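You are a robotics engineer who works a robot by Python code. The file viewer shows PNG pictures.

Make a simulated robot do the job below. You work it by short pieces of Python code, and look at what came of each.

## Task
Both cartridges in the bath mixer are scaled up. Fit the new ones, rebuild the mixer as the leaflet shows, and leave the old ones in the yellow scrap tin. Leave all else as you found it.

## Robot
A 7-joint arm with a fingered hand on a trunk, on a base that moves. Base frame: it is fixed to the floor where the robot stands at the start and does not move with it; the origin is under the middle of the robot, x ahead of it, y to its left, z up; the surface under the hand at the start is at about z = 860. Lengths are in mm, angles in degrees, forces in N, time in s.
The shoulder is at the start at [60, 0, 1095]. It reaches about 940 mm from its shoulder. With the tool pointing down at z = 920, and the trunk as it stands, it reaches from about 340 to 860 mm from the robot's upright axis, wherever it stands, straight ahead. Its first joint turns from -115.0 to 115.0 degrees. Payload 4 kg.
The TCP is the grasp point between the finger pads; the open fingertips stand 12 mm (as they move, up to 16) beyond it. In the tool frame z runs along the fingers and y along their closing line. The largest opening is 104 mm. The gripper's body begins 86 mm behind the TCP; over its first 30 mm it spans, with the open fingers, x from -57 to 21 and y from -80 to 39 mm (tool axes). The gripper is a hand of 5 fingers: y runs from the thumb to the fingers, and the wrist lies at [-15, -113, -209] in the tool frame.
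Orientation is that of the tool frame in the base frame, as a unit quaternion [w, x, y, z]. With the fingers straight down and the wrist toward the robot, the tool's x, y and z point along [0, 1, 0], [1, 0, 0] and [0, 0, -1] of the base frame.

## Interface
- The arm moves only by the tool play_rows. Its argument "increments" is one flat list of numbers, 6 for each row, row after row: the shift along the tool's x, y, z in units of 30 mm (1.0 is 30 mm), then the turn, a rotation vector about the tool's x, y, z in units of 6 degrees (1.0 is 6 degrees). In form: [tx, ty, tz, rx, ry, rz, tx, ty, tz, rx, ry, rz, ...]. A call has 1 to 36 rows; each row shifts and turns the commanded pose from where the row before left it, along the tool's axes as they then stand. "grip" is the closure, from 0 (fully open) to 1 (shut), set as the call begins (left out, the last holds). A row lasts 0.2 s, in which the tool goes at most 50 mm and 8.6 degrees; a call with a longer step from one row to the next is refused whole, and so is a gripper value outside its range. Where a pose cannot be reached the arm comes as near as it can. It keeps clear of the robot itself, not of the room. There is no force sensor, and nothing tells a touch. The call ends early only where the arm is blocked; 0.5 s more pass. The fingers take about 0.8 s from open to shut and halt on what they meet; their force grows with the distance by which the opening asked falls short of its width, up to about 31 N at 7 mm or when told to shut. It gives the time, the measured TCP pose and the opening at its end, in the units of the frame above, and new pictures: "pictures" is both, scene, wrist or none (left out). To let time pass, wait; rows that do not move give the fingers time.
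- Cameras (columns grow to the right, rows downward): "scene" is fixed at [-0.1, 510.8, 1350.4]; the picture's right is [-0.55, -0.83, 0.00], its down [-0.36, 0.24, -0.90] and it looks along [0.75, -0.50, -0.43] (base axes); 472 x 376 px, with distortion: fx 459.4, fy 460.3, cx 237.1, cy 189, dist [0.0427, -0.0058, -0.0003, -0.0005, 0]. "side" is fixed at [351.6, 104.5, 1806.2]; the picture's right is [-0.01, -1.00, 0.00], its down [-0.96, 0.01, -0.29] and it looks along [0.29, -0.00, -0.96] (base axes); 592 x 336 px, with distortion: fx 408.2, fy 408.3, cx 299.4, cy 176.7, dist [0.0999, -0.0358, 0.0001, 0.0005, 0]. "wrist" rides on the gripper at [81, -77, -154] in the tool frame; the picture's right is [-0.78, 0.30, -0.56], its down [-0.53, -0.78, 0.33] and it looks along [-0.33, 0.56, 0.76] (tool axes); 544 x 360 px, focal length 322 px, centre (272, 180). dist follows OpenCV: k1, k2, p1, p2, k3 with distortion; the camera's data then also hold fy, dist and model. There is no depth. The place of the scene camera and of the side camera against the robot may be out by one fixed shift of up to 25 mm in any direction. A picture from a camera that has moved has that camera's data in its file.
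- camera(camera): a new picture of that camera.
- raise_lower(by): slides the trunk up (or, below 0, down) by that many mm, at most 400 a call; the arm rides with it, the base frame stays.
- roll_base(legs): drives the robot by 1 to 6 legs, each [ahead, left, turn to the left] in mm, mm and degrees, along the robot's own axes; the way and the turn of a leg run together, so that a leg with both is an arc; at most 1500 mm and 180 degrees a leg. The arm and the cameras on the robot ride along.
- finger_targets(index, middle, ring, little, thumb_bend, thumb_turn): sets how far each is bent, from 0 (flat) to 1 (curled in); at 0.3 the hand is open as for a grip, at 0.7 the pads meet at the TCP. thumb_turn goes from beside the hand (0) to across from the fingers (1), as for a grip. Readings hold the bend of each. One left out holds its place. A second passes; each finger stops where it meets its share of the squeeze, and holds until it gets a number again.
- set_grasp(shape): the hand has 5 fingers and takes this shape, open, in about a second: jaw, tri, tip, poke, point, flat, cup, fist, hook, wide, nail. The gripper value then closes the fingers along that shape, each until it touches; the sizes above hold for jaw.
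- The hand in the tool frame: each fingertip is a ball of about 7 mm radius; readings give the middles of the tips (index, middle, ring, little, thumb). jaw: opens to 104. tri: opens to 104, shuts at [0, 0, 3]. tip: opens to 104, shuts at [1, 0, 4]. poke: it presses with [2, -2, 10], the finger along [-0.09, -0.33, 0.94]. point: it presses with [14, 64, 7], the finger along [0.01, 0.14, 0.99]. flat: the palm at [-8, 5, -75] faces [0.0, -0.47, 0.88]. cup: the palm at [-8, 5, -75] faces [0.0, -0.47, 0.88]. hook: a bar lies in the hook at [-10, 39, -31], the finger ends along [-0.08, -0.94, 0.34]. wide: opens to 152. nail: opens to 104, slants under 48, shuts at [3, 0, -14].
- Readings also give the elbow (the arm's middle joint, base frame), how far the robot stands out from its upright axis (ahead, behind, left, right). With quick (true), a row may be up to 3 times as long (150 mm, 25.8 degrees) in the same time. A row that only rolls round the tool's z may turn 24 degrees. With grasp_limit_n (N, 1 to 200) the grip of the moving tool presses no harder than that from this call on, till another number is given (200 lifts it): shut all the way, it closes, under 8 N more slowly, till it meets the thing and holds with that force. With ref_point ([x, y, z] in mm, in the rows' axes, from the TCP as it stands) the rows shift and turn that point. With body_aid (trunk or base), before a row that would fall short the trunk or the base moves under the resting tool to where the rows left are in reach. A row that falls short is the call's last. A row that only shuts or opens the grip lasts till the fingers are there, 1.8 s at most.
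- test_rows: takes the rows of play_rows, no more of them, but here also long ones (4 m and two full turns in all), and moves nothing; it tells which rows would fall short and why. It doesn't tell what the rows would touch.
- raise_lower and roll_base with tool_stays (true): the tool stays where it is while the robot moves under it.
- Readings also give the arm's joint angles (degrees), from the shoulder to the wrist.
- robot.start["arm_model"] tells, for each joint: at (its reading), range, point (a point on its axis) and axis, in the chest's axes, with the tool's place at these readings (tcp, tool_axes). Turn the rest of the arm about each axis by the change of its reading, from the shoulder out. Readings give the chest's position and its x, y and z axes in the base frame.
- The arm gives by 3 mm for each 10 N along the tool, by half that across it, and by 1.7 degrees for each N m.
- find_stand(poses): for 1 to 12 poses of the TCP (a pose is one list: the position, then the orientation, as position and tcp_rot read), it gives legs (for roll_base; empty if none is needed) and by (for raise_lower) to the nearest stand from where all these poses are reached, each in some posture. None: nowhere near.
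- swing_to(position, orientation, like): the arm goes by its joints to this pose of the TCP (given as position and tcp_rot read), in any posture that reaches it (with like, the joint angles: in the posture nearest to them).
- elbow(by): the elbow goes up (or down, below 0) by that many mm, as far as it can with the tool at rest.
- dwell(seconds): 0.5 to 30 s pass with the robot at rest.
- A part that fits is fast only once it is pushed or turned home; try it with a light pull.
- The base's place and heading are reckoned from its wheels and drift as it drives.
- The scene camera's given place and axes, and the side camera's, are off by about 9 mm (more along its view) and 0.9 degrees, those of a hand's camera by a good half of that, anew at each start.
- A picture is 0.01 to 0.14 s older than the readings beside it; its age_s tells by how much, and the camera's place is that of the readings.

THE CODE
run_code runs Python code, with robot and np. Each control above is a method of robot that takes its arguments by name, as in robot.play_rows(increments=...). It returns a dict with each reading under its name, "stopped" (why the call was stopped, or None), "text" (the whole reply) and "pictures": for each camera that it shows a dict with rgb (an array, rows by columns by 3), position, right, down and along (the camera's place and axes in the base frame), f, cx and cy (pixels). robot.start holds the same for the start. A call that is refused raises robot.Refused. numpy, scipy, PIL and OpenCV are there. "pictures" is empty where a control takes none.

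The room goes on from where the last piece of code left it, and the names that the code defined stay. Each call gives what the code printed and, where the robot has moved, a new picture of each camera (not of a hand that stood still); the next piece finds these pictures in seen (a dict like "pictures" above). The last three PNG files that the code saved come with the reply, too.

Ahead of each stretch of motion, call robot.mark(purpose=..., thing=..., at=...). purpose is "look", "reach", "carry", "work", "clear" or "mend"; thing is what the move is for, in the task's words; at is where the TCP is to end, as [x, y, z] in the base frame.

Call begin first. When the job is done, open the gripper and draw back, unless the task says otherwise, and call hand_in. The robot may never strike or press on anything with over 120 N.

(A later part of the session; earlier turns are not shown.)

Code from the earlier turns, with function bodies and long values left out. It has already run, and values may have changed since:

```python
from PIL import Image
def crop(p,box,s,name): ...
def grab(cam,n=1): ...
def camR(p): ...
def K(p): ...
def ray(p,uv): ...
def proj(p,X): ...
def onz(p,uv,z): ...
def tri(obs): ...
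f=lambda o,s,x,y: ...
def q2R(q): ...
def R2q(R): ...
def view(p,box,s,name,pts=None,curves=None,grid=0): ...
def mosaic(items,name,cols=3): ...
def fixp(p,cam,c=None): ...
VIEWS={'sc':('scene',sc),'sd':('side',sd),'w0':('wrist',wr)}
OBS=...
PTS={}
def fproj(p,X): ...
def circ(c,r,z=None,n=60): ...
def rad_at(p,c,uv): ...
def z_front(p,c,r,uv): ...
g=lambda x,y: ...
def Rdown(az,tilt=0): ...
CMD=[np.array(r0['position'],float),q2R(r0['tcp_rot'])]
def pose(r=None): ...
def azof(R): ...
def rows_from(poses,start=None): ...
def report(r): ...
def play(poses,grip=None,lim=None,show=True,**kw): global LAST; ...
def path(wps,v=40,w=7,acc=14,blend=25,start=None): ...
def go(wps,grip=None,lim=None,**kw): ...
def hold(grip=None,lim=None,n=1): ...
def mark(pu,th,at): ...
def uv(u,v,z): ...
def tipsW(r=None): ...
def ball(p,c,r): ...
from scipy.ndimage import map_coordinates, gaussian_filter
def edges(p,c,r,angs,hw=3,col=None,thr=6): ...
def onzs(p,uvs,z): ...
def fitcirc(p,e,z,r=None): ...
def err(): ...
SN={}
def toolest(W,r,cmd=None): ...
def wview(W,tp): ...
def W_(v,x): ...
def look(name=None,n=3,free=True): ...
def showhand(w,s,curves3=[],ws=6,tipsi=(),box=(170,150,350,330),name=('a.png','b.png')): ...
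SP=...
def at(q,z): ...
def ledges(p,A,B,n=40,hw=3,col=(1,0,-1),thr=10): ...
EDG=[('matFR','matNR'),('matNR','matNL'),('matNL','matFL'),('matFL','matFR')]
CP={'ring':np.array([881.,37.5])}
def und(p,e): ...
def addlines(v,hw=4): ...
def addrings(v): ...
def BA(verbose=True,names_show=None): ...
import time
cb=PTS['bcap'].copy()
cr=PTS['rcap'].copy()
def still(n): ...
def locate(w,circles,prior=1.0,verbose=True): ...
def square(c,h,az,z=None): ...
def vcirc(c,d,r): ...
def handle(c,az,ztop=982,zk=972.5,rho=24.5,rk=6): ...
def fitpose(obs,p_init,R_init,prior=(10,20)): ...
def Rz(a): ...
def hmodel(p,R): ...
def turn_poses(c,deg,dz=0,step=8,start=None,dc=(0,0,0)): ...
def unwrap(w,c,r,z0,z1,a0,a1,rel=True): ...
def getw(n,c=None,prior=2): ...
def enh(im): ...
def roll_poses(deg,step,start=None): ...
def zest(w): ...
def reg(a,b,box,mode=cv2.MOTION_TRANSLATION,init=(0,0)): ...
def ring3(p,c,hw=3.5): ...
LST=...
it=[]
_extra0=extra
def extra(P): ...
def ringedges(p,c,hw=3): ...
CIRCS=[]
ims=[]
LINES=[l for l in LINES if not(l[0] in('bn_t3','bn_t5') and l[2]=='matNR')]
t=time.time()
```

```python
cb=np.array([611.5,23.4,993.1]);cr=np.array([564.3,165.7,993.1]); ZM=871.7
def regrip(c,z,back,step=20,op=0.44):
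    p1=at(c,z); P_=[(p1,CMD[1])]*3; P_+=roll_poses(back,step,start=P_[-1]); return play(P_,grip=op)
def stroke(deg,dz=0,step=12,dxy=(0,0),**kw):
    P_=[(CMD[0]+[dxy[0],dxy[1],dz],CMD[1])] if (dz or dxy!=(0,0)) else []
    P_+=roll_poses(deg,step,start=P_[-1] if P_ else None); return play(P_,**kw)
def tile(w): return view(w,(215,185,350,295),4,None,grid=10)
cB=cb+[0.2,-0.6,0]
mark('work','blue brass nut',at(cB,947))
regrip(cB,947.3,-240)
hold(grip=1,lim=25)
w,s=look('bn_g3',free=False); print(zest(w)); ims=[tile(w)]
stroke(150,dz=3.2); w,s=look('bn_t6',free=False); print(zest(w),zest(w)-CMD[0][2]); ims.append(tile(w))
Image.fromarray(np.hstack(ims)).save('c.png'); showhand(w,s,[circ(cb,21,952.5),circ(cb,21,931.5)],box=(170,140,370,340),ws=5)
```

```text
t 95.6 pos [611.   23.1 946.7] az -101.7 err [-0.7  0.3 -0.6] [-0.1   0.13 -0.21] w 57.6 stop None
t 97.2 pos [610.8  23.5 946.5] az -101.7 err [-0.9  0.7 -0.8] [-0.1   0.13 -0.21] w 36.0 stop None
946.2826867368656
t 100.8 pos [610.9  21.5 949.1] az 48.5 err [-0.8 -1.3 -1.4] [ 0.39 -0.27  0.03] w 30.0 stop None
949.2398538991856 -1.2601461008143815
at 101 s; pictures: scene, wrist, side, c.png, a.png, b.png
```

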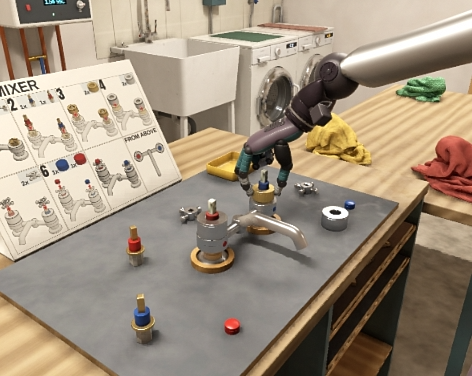

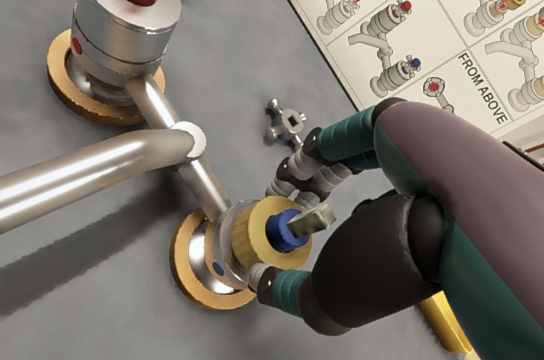

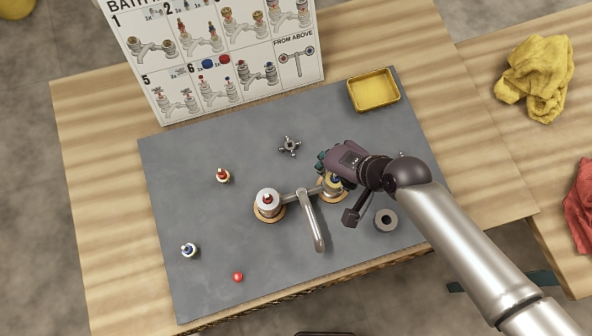

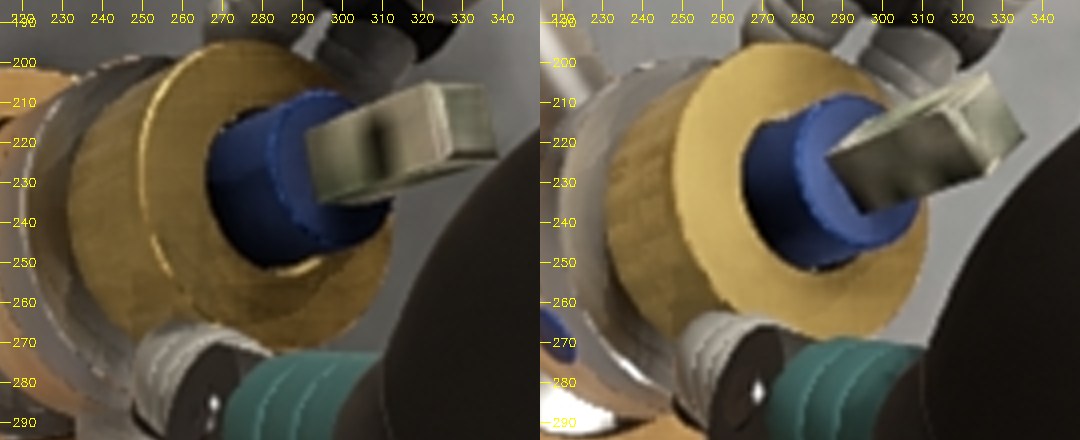

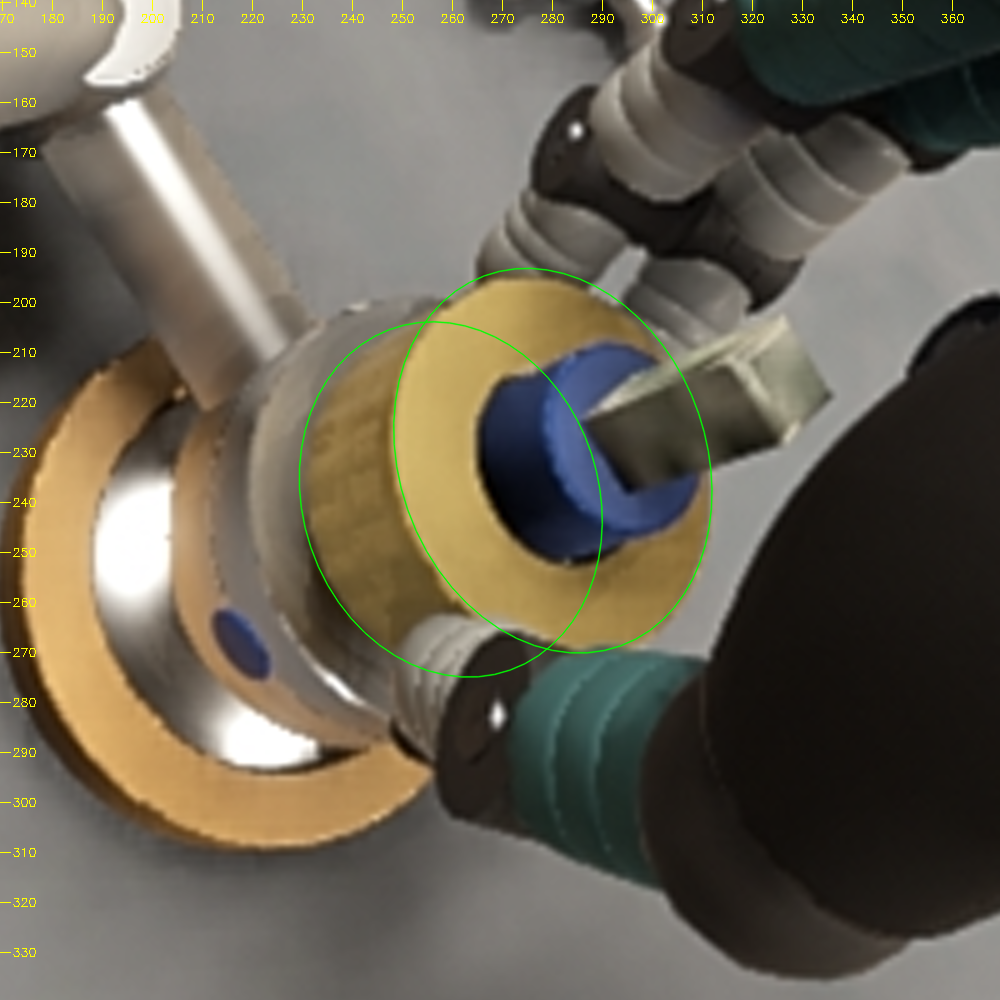

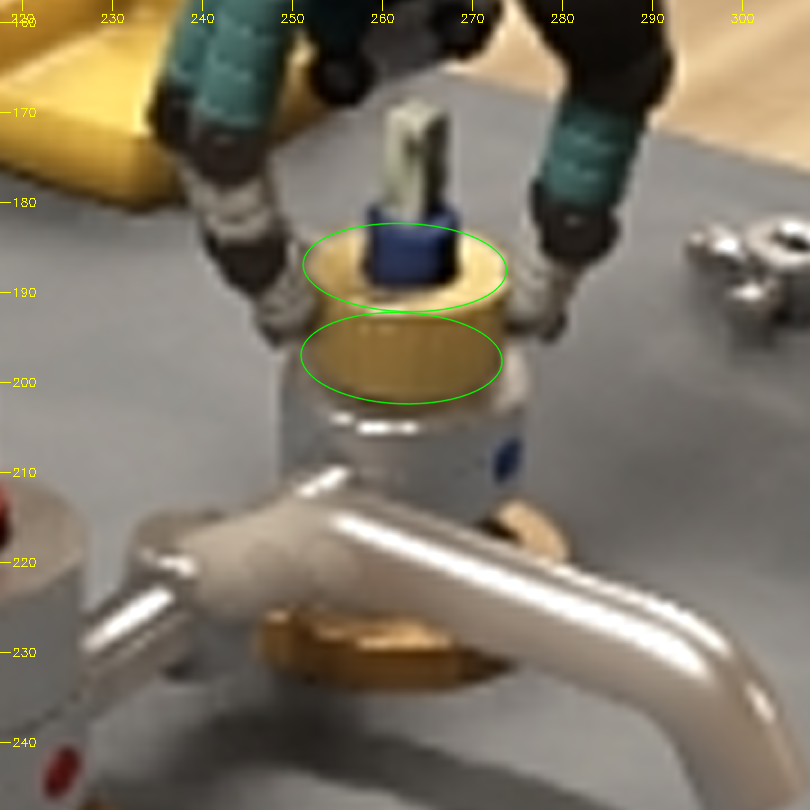

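```python
r=go([(CMD[0]+[0.4,0.8,4],None,2)])
w,s=look('bn_up2',free=False); print(zest(w),zest(w)-CMD[0][2]); ims.append(tile(w))
Image.fromarray(np.hstack(ims)).save('c.png'); showhand(w,s,[circ(cb,21,956.5),circ(cb,21,935.5)],box=(170,140,370,340),ws=5)
```

```text
t 101.6 pos [611.   21.6 949.5] az 48.4 err [-1.1 -2.  -5. ] [ 0.21 -0.08 -0.08] w 30.0 stop None
949.8197040283835 -4.680295971616488
at 102 s; pictures: scene, wrist, side, c.png, a.png, b.png
```

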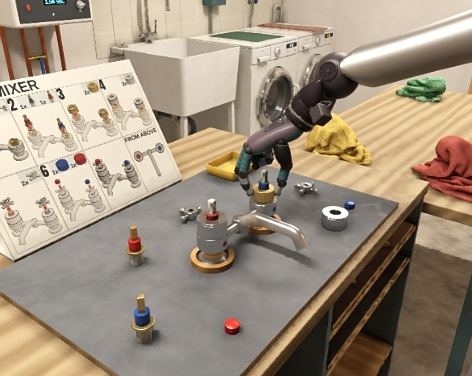

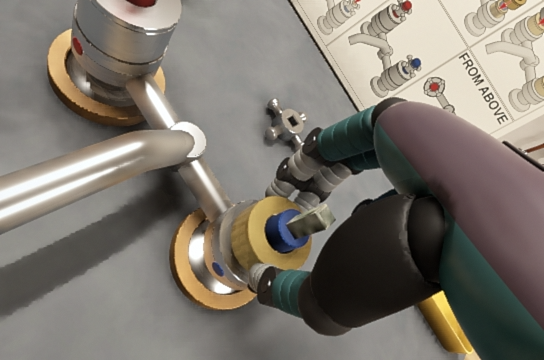

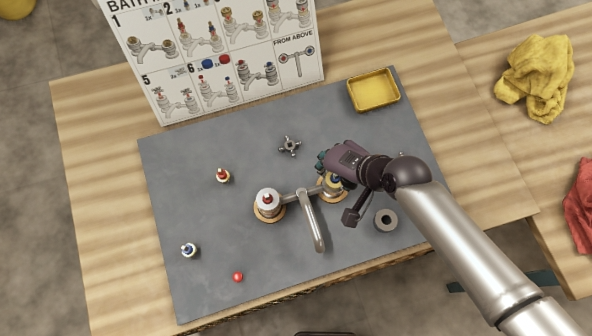

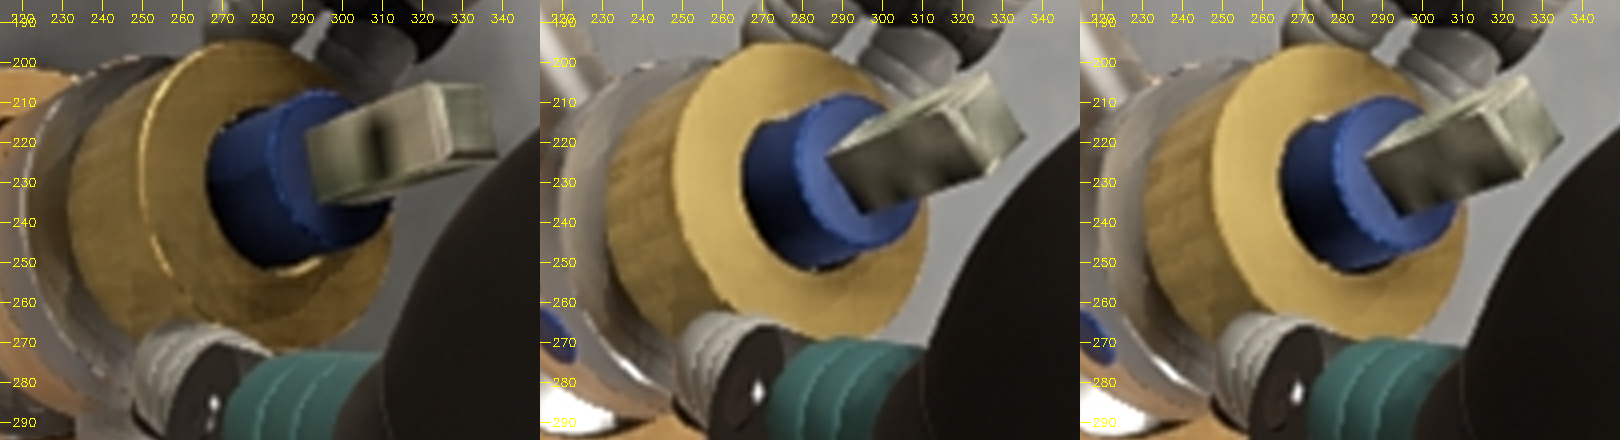

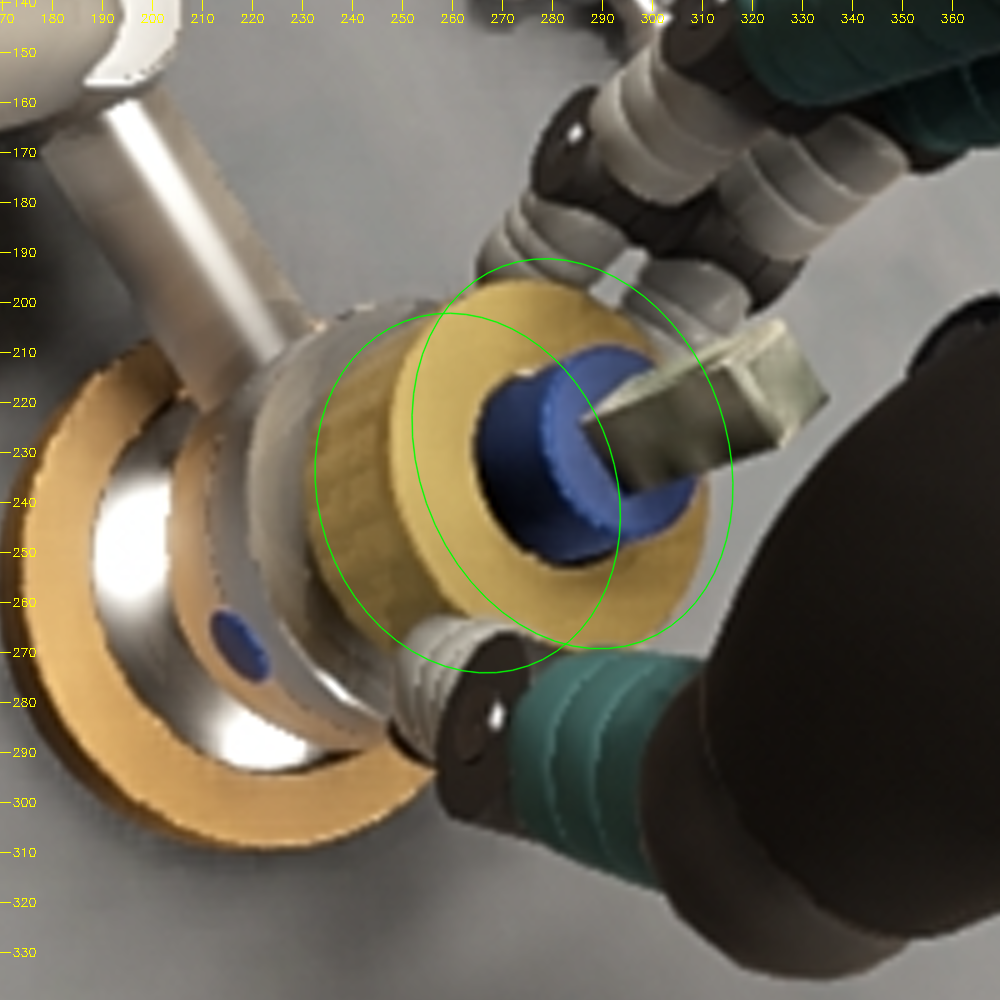

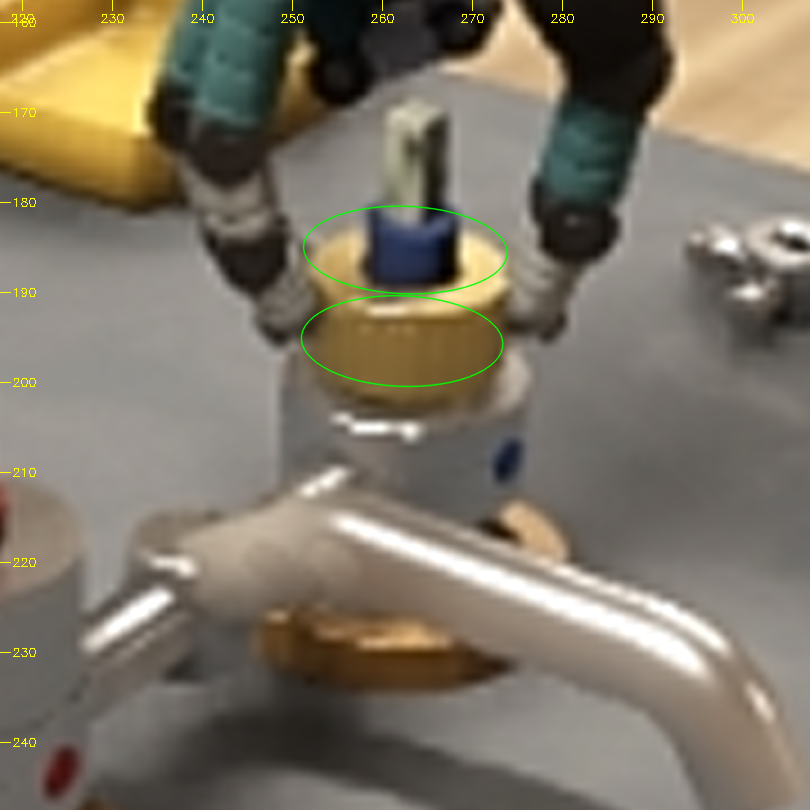

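```python
stroke(90,dz=-1.5,dxy=(-0.3,-1.0)); w,s=look('bn_t7',free=False); print(zest(w),zest(w)-CMD[0][2]); ims=[tile(SN['bn_t3'][0]),tile(SN['bn_t5'][0]),tile(w)]
Image.fromarray(np.hstack(ims)).save('c.png'); showhand(w,s,[circ(cb,21,953),circ(cb,21,932)],box=(170,140,370,340),ws=5)
for nm,box in [('ring',(168,230,200,300)),('bodyrim',(212,225,230,275)),('nutedge',(245,220,262,262)),('hole',(262,222,280,256)),('collar',(278,214,298,246))]:
    try: print(nm,reg(SN['bn_t5'][0],w,box,init=(-1,0)))
    except Exception as e: print(nm,'fail')
```

```text
t 104.2 pos [611.5  24.3 950.4] az 138.3 err [-0.3  1.7 -2.6] [-0.1  -0.05 -0.24] w 28.9 stop None
950.2865815473808 -2.7134184526191802
ring (array([-1.12,  0.39]), 0.993)
bodyrim (array([-3.05, -0.02]), 0.836)
nutedge (array([-3.26, -0.54]), 0.965)
hole (array([-3.36, -0.17]), 0.92)
collar (array([-4.99, -0.33]), 0.991)
at 104 s; pictures: scene, wrist, side, c.png, a.png, b.png
```

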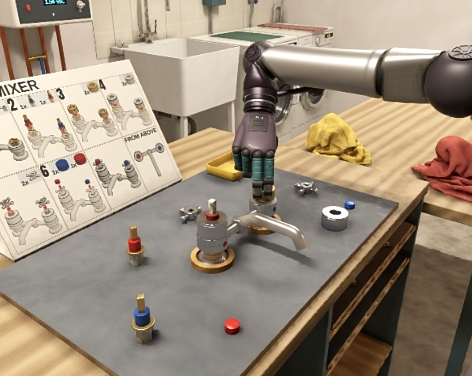

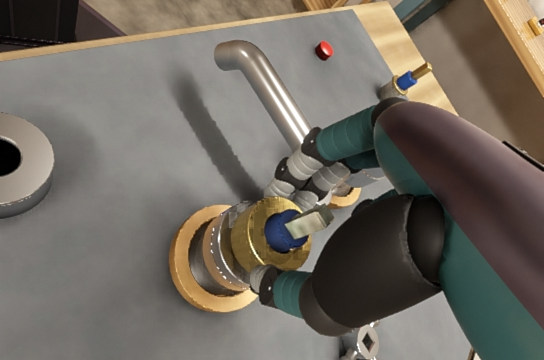

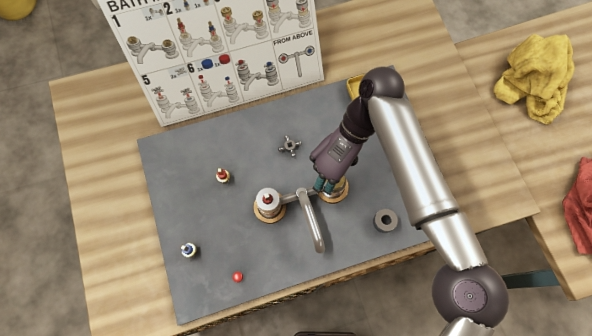

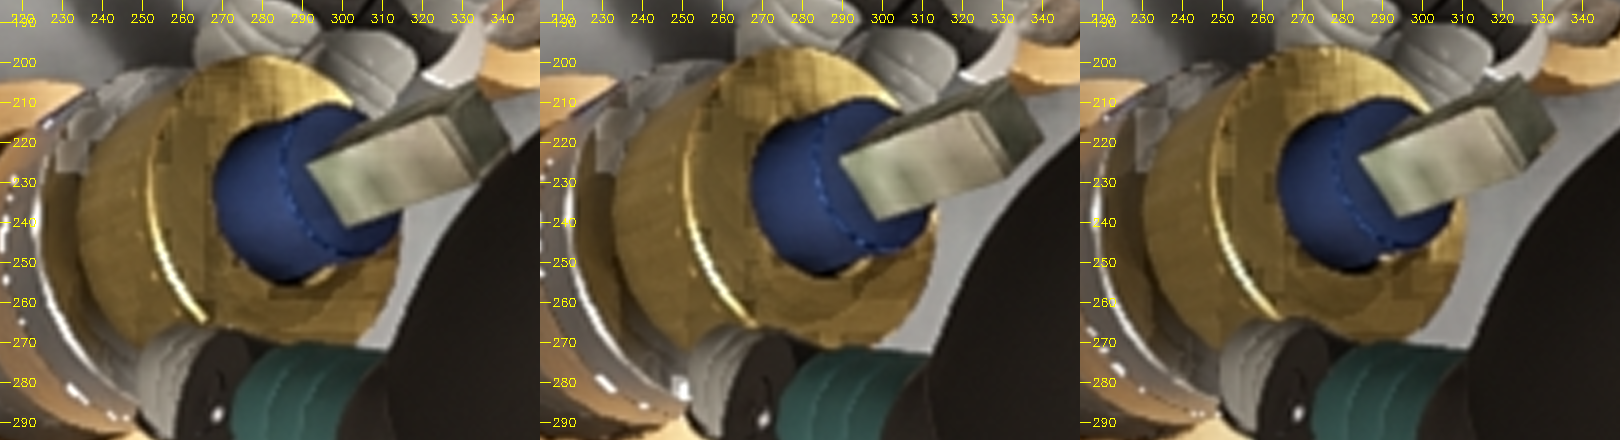

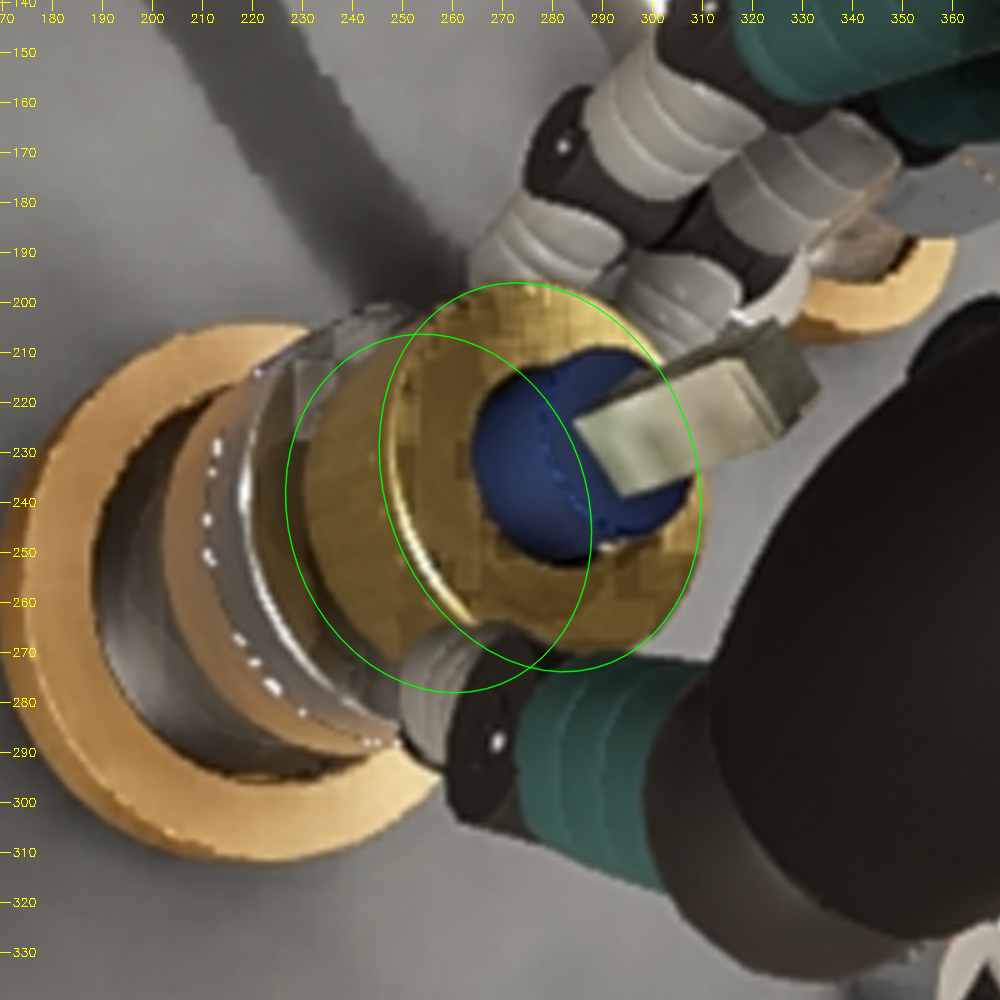

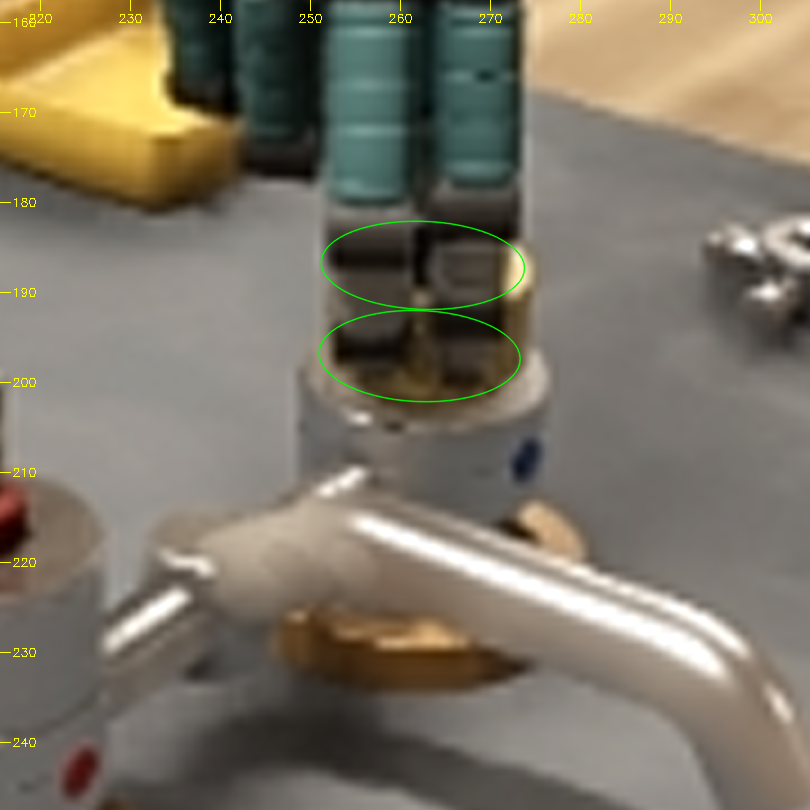

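```python
def relrise(a,b,init=(-2,0)):
    h=reg(a,b,(260,222,278,254),init=init);c=reg(a,b,(275,214,295,244),init=init); return c[0]-h[0],h,c
regrip(cB,948.6,-240)
hold(grip=1,lim=25)
w,s=look('bn_g4',free=False); print(zest(w)); ims=[tile(SN['bn_t4'][0])]
stroke(120,dz=3.2); w,s=look('bn_t8',free=False); print(zest(w),zest(w)-CMD[0][2]); ims.append(tile(w))
Image.fromarray(np.hstack(ims)).save('c.png'); showhand(w,s,[circ(cb,21,953.5),circ(cb,21,932.5)],box=(170,140,370,340),ws=5)
print(relrise(SN['bn_t4'][0],w))
```

```text
t 108.2 pos [612.2  23.1 948.4] az -101.4 err [ 0.5  0.3 -0.2] [0.   0.   0.14] w 58.8 stop None
t 110.0 pos [612.   23.3 947.8] az -101.3 err [ 0.3  0.5 -0.8] [0.   0.   0.25] w 29.8 stop None
947.8758371837916
t 113.0 pos [611.5  23.5 949.2] az 18.6 err [-0.2  0.7 -2.6] [ 0.03 -0.16  0.14] w 29.1 stop None
948.9905130506318 -2.8094869493683063
(array([-2.48,  0.99]), (array([1.34, 2.18]), 0.998), (array([-1.14,  3.18]), 0.996))
at 113 s; pictures: scene, wrist, side, c.png, a.png, b.png
```

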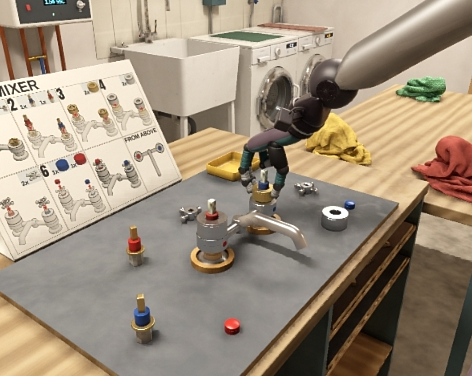

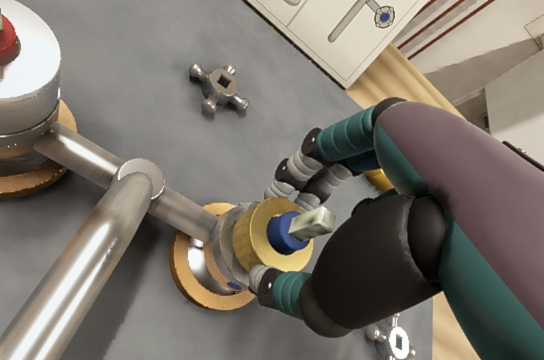

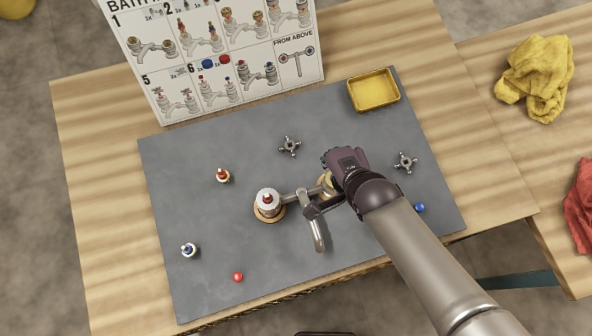

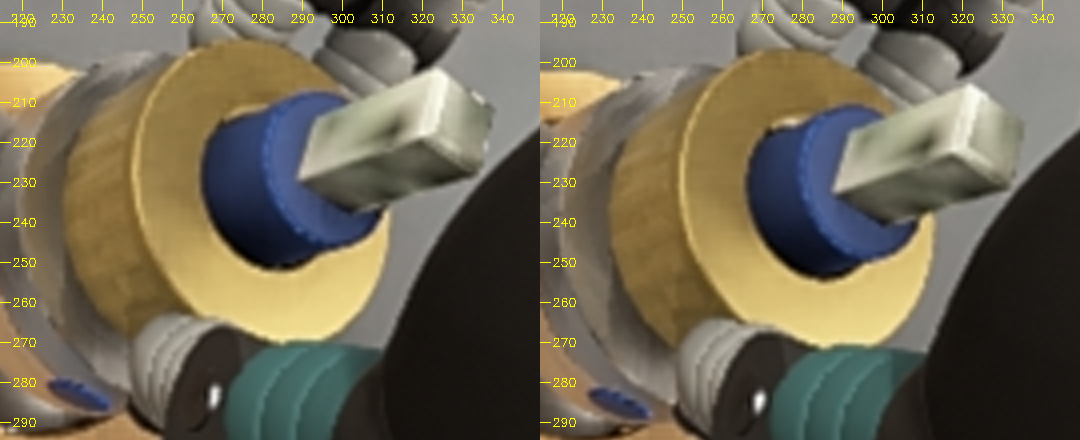

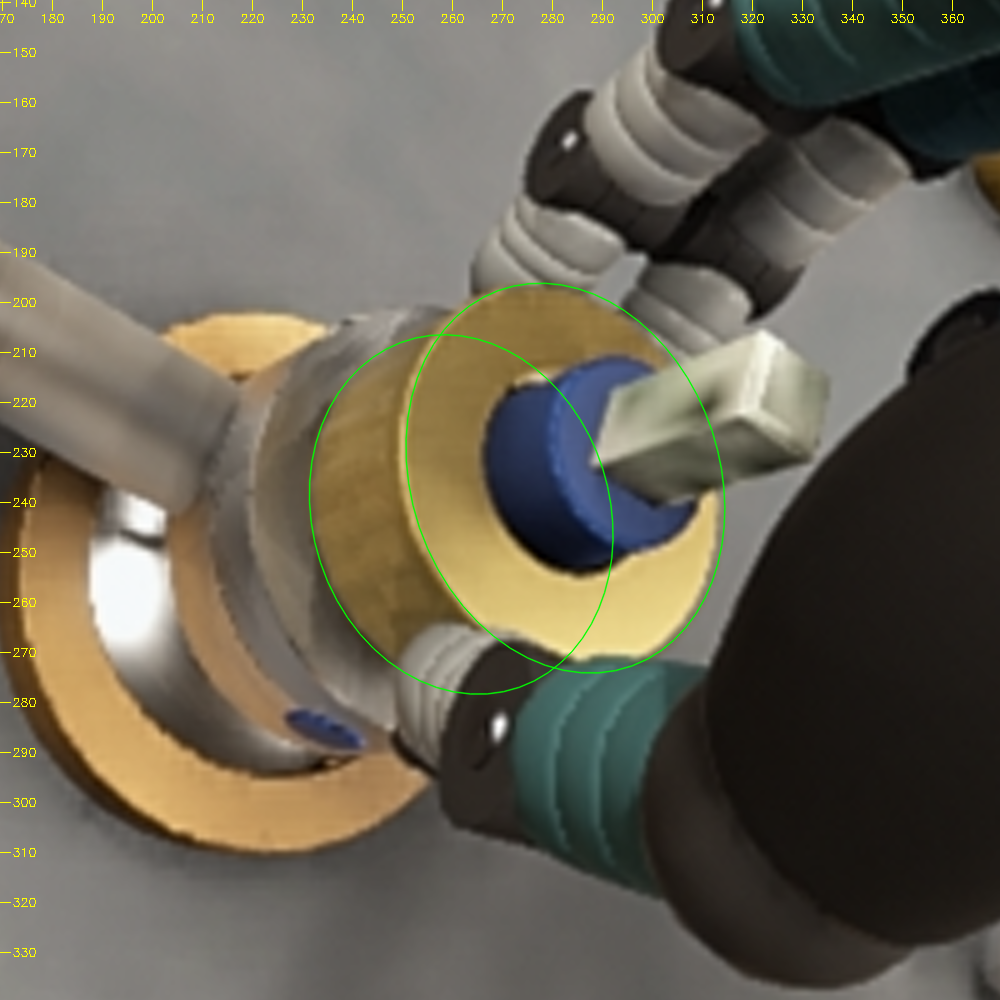

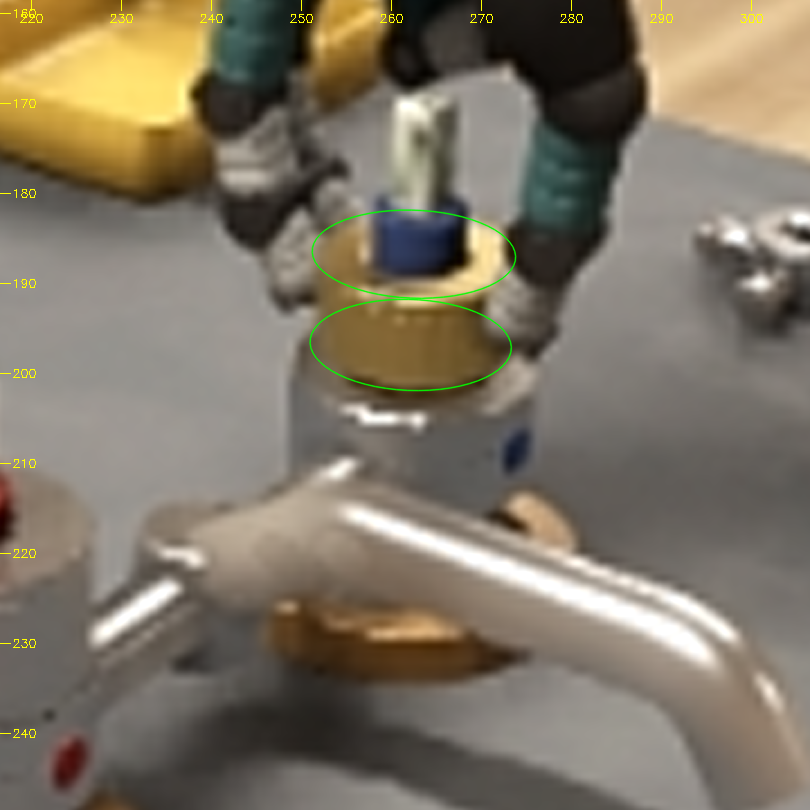

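```python
stroke(120,dz=1.0); w,s=look('bn_t9',free=False); print(zest(w),zest(w)-CMD[0][2]); ims=[tile(SN['bn_t7'][0]),tile(w)]
Image.fromarray(np.hstack(ims)).save('c.png'); showhand(w,s,[circ(cb,21,954),circ(cb,21,933)],box=(170,140,370,340),ws=5)
print(relrise(SN['bn_t7'][0],w,init=(0,0)))
```

```text
t 116.0 pos [611.3  23.3 949. ] az 138.4 err [-0.4  0.5 -3.8] [ 0.36  0.04 -0.09] w 28.5 stop None
949.5065983641501 -3.293401635849932
(array([-0.77,  0.71]), (array([1.57, 1.65]), 0.953), (array([0.8 , 2.35]), 0.996))
at 116 s; pictures: scene, wrist, side, c.png, a.png, b.png
```

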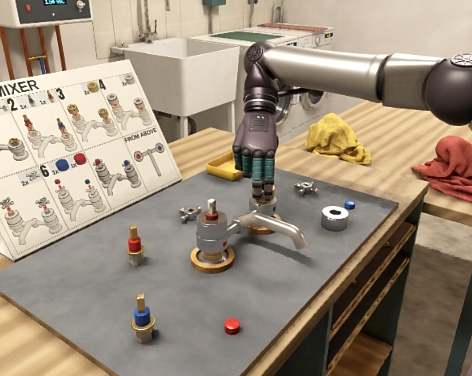

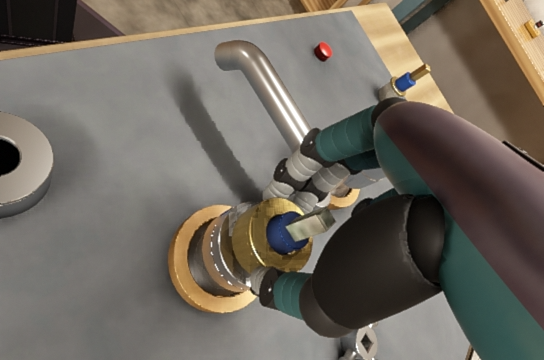

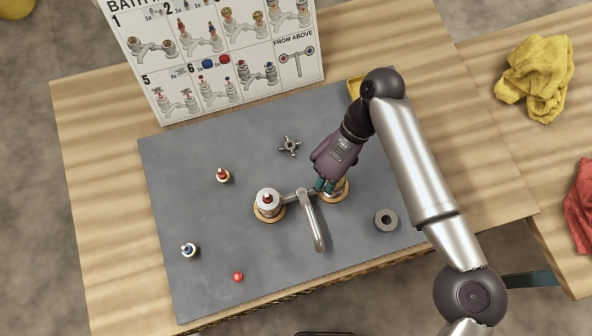

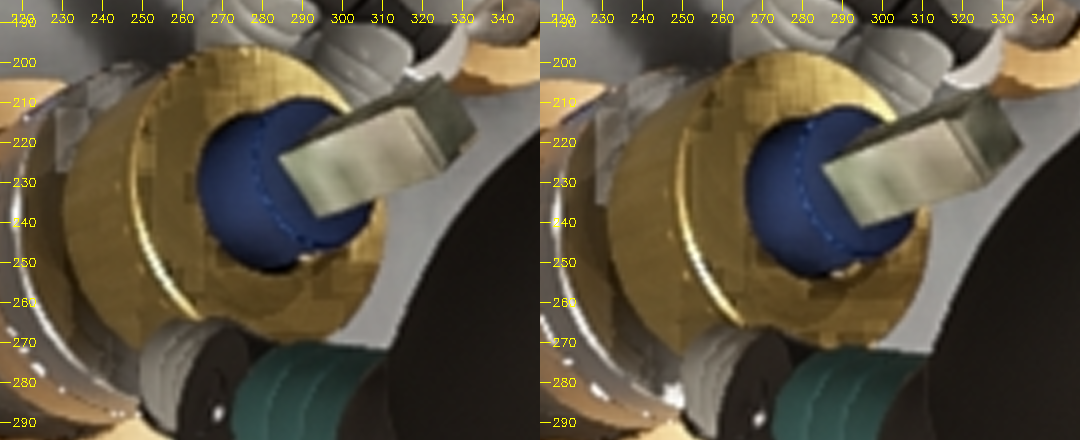

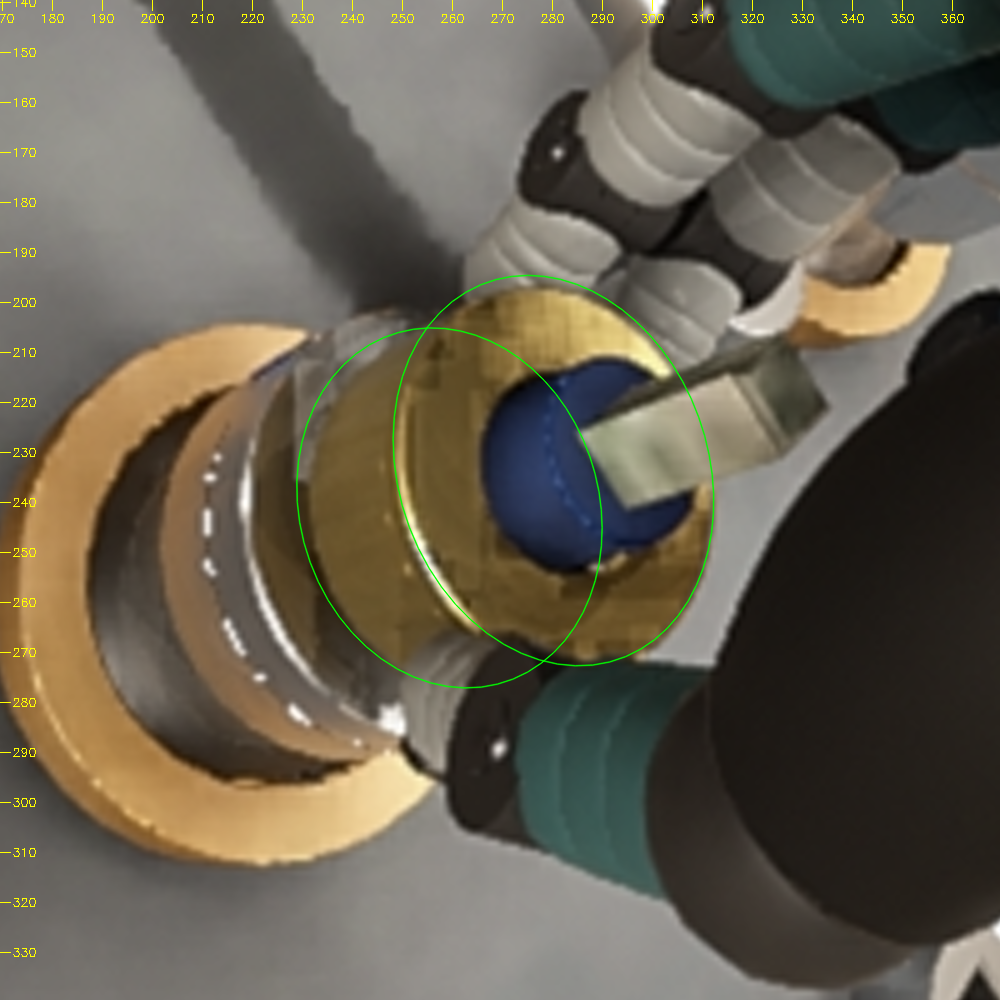

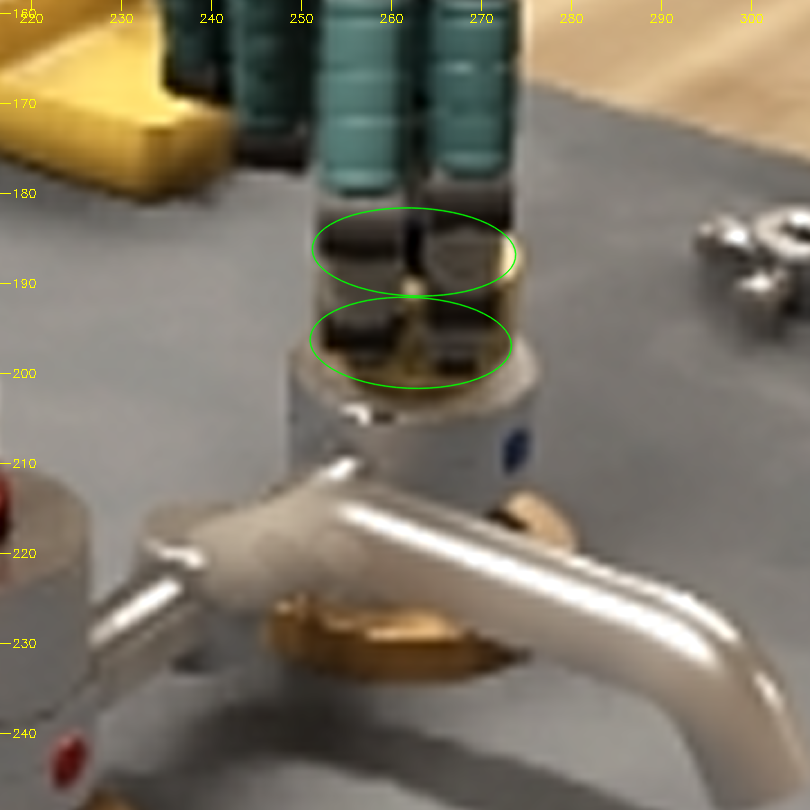

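```python
regrip(cB,949.6,-240)
hold(grip=1,lim=25)
w,s=look('bn_g5',free=False); print(zest(w)); ims=[tile(SN['bn_t8'][0])]
stroke(120,dz=3.4); w,s=look('bn_t10',free=False); print(zest(w),zest(w)-CMD[0][2]); ims.append(tile(w))
d=relrise(SN['bn_t8'][0],w,init=(0,0)); print(d)
if d[0][0]>-2.2:
    stroke(120,dz=0.8); w,s=look('bn_t11',free=False); print(zest(w),zest(w)-CMD[0][2]); ims.append(tile(w))
    print(relrise(SN['bn_t9'][0],w,init=(0,0)))
Image.fromarray(np.hstack(ims)).save('c.png'); showhand(w,s,[circ(cb,21,955),circ(cb,21,934)],box=(170,140,370,340),ws=5)
```

```text
t 120.0 pos [610.7  23.1 949.1] az -101.5 err [-1.   0.3 -0.5] [-0.11  0.01  0.02] w 58.3 stop None
t 121.8 pos [611.4  22.2 947.4] az -101.5 err [-0.3 -0.6 -2.2] [-0.11  0.01  0.02] w 33.5 stop None
948.041871636139
t 125.1 pos [611.7  21.8 949.5] az 18.6 err [ 0.  -1.  -3.5] [ 0.03 -0.16  0.05] w 29.4 stop None
950.7558024810539 -2.2441975189460663
(array([-1.21, -0.05]), (array([-0.69, -0.71]), 0.999), (array([-1.89, -0.76]), 0.986))
t 128.7 pos [610.4  24.5 951.9] az 138.7 err [-1.3  1.7 -1.9] [ 0.15 -0.06  0.17] w 31.7 stop None
952.6861389905812 -1.1138610094187698
(array([-3.75,  1.34]), (array([0.02, 0.24]), 0.982), (array([-3.73,  1.58]), 0.991))
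at 129 s; pictures: scene, wrist, side, c.png, a.png, b.png
```

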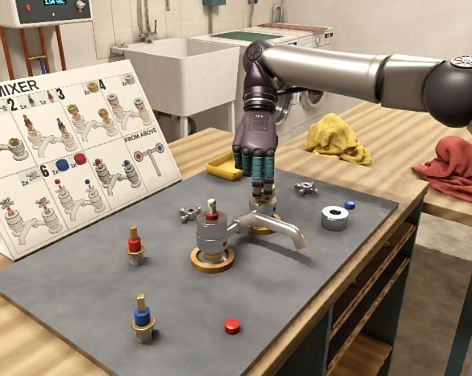

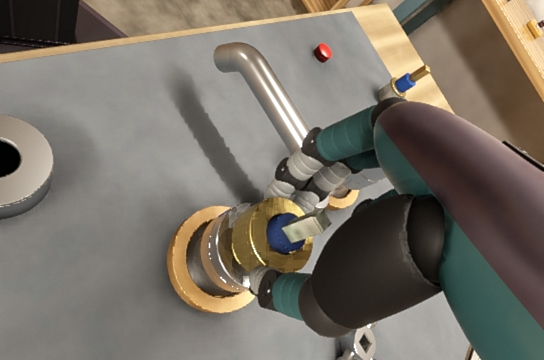

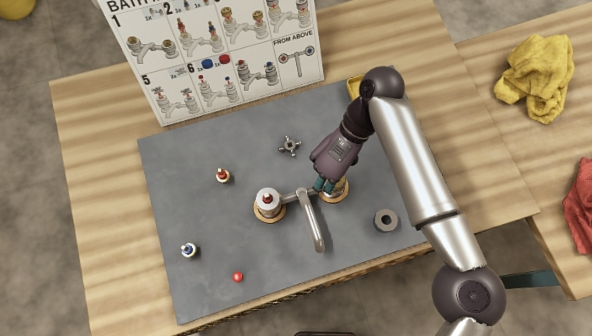

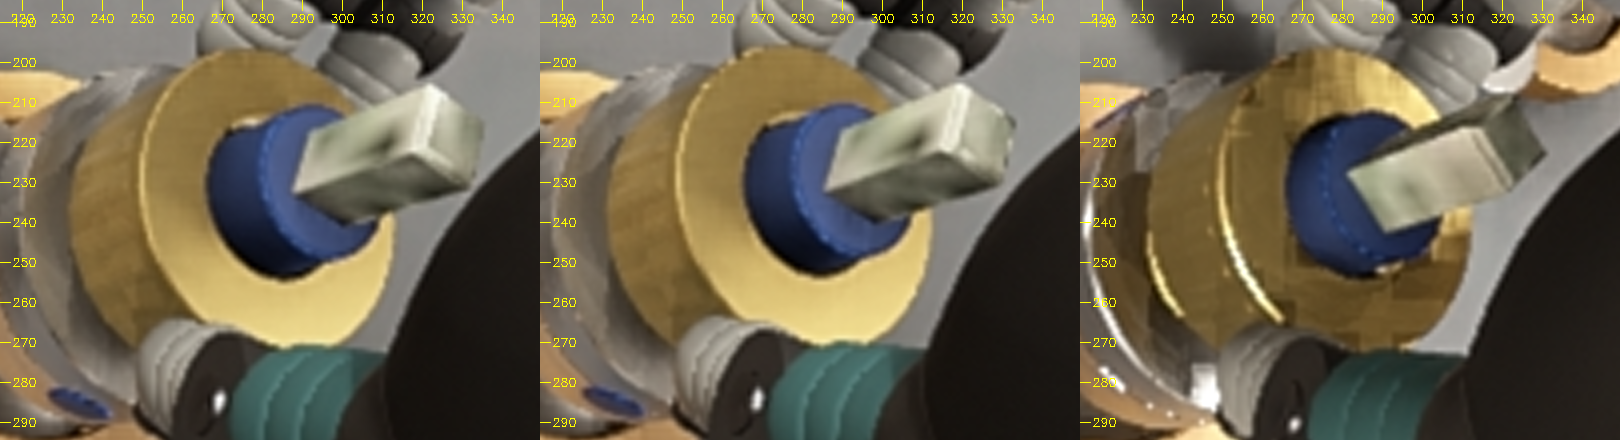

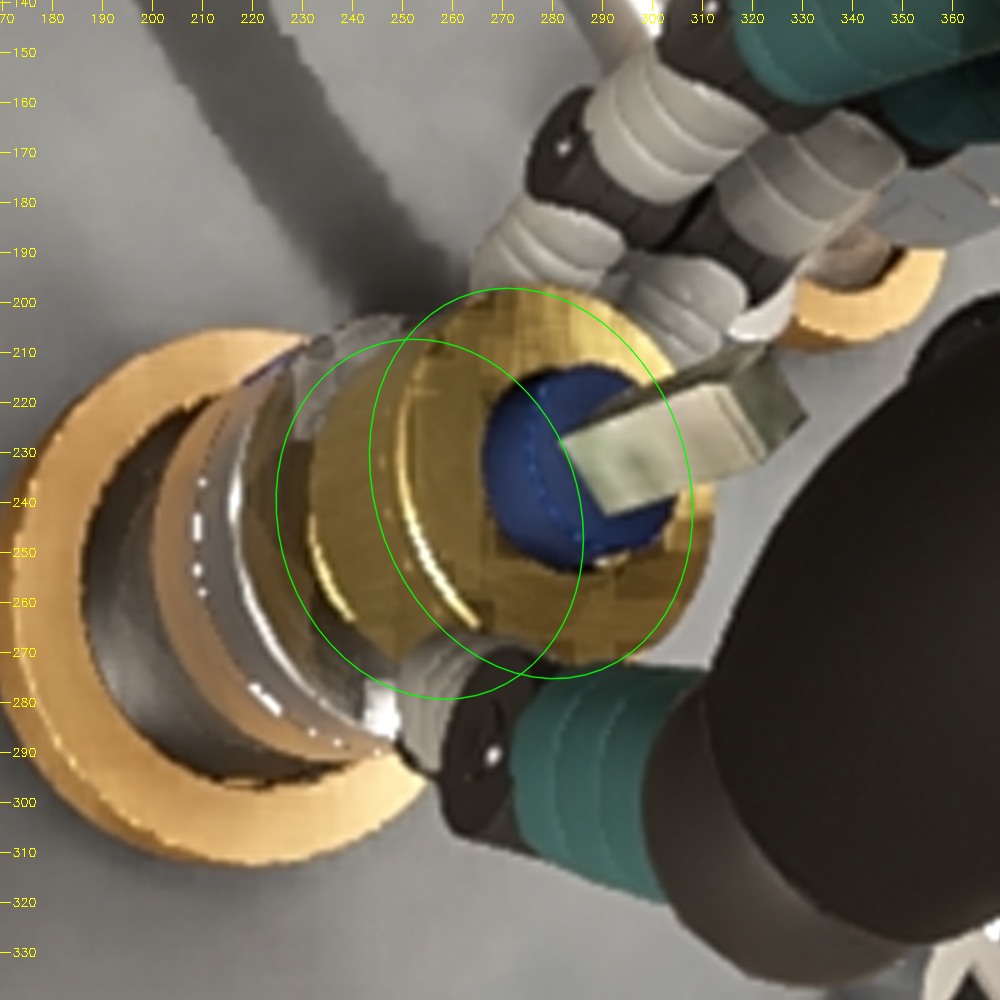

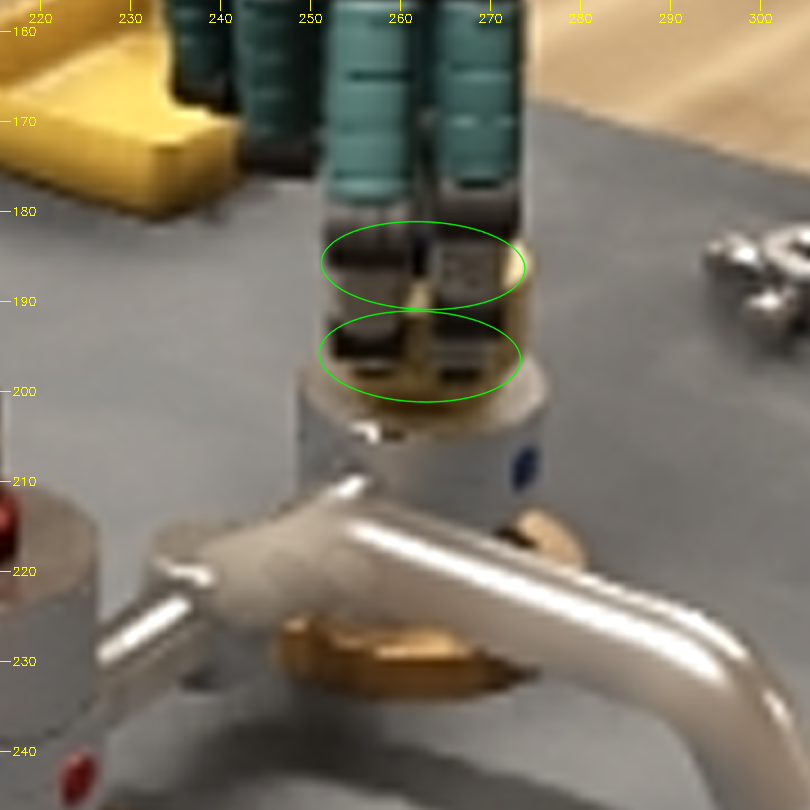

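```python
mark('carry','blue brass nut',at(SP['bnut'],888))
r=go([(CMD[0]+[0,0,14],None,4)])
w,s=look('bn_up3'); print(zest(w),zest(w)-CMD[0][2]); showhand(w,s,box=(170,140,370,340),ws=5)
```

```text
t 130.0 pos [612.   22.7 966.7] az 138.7 err [ 0.3 -0.1 -1.1] [ 0.15 -0.06  0.17] w 30.5 stop None
967.2661652563521 -0.5338347436478443
at 130 s; pictures: scene, wrist, side, a.png, b.png
```

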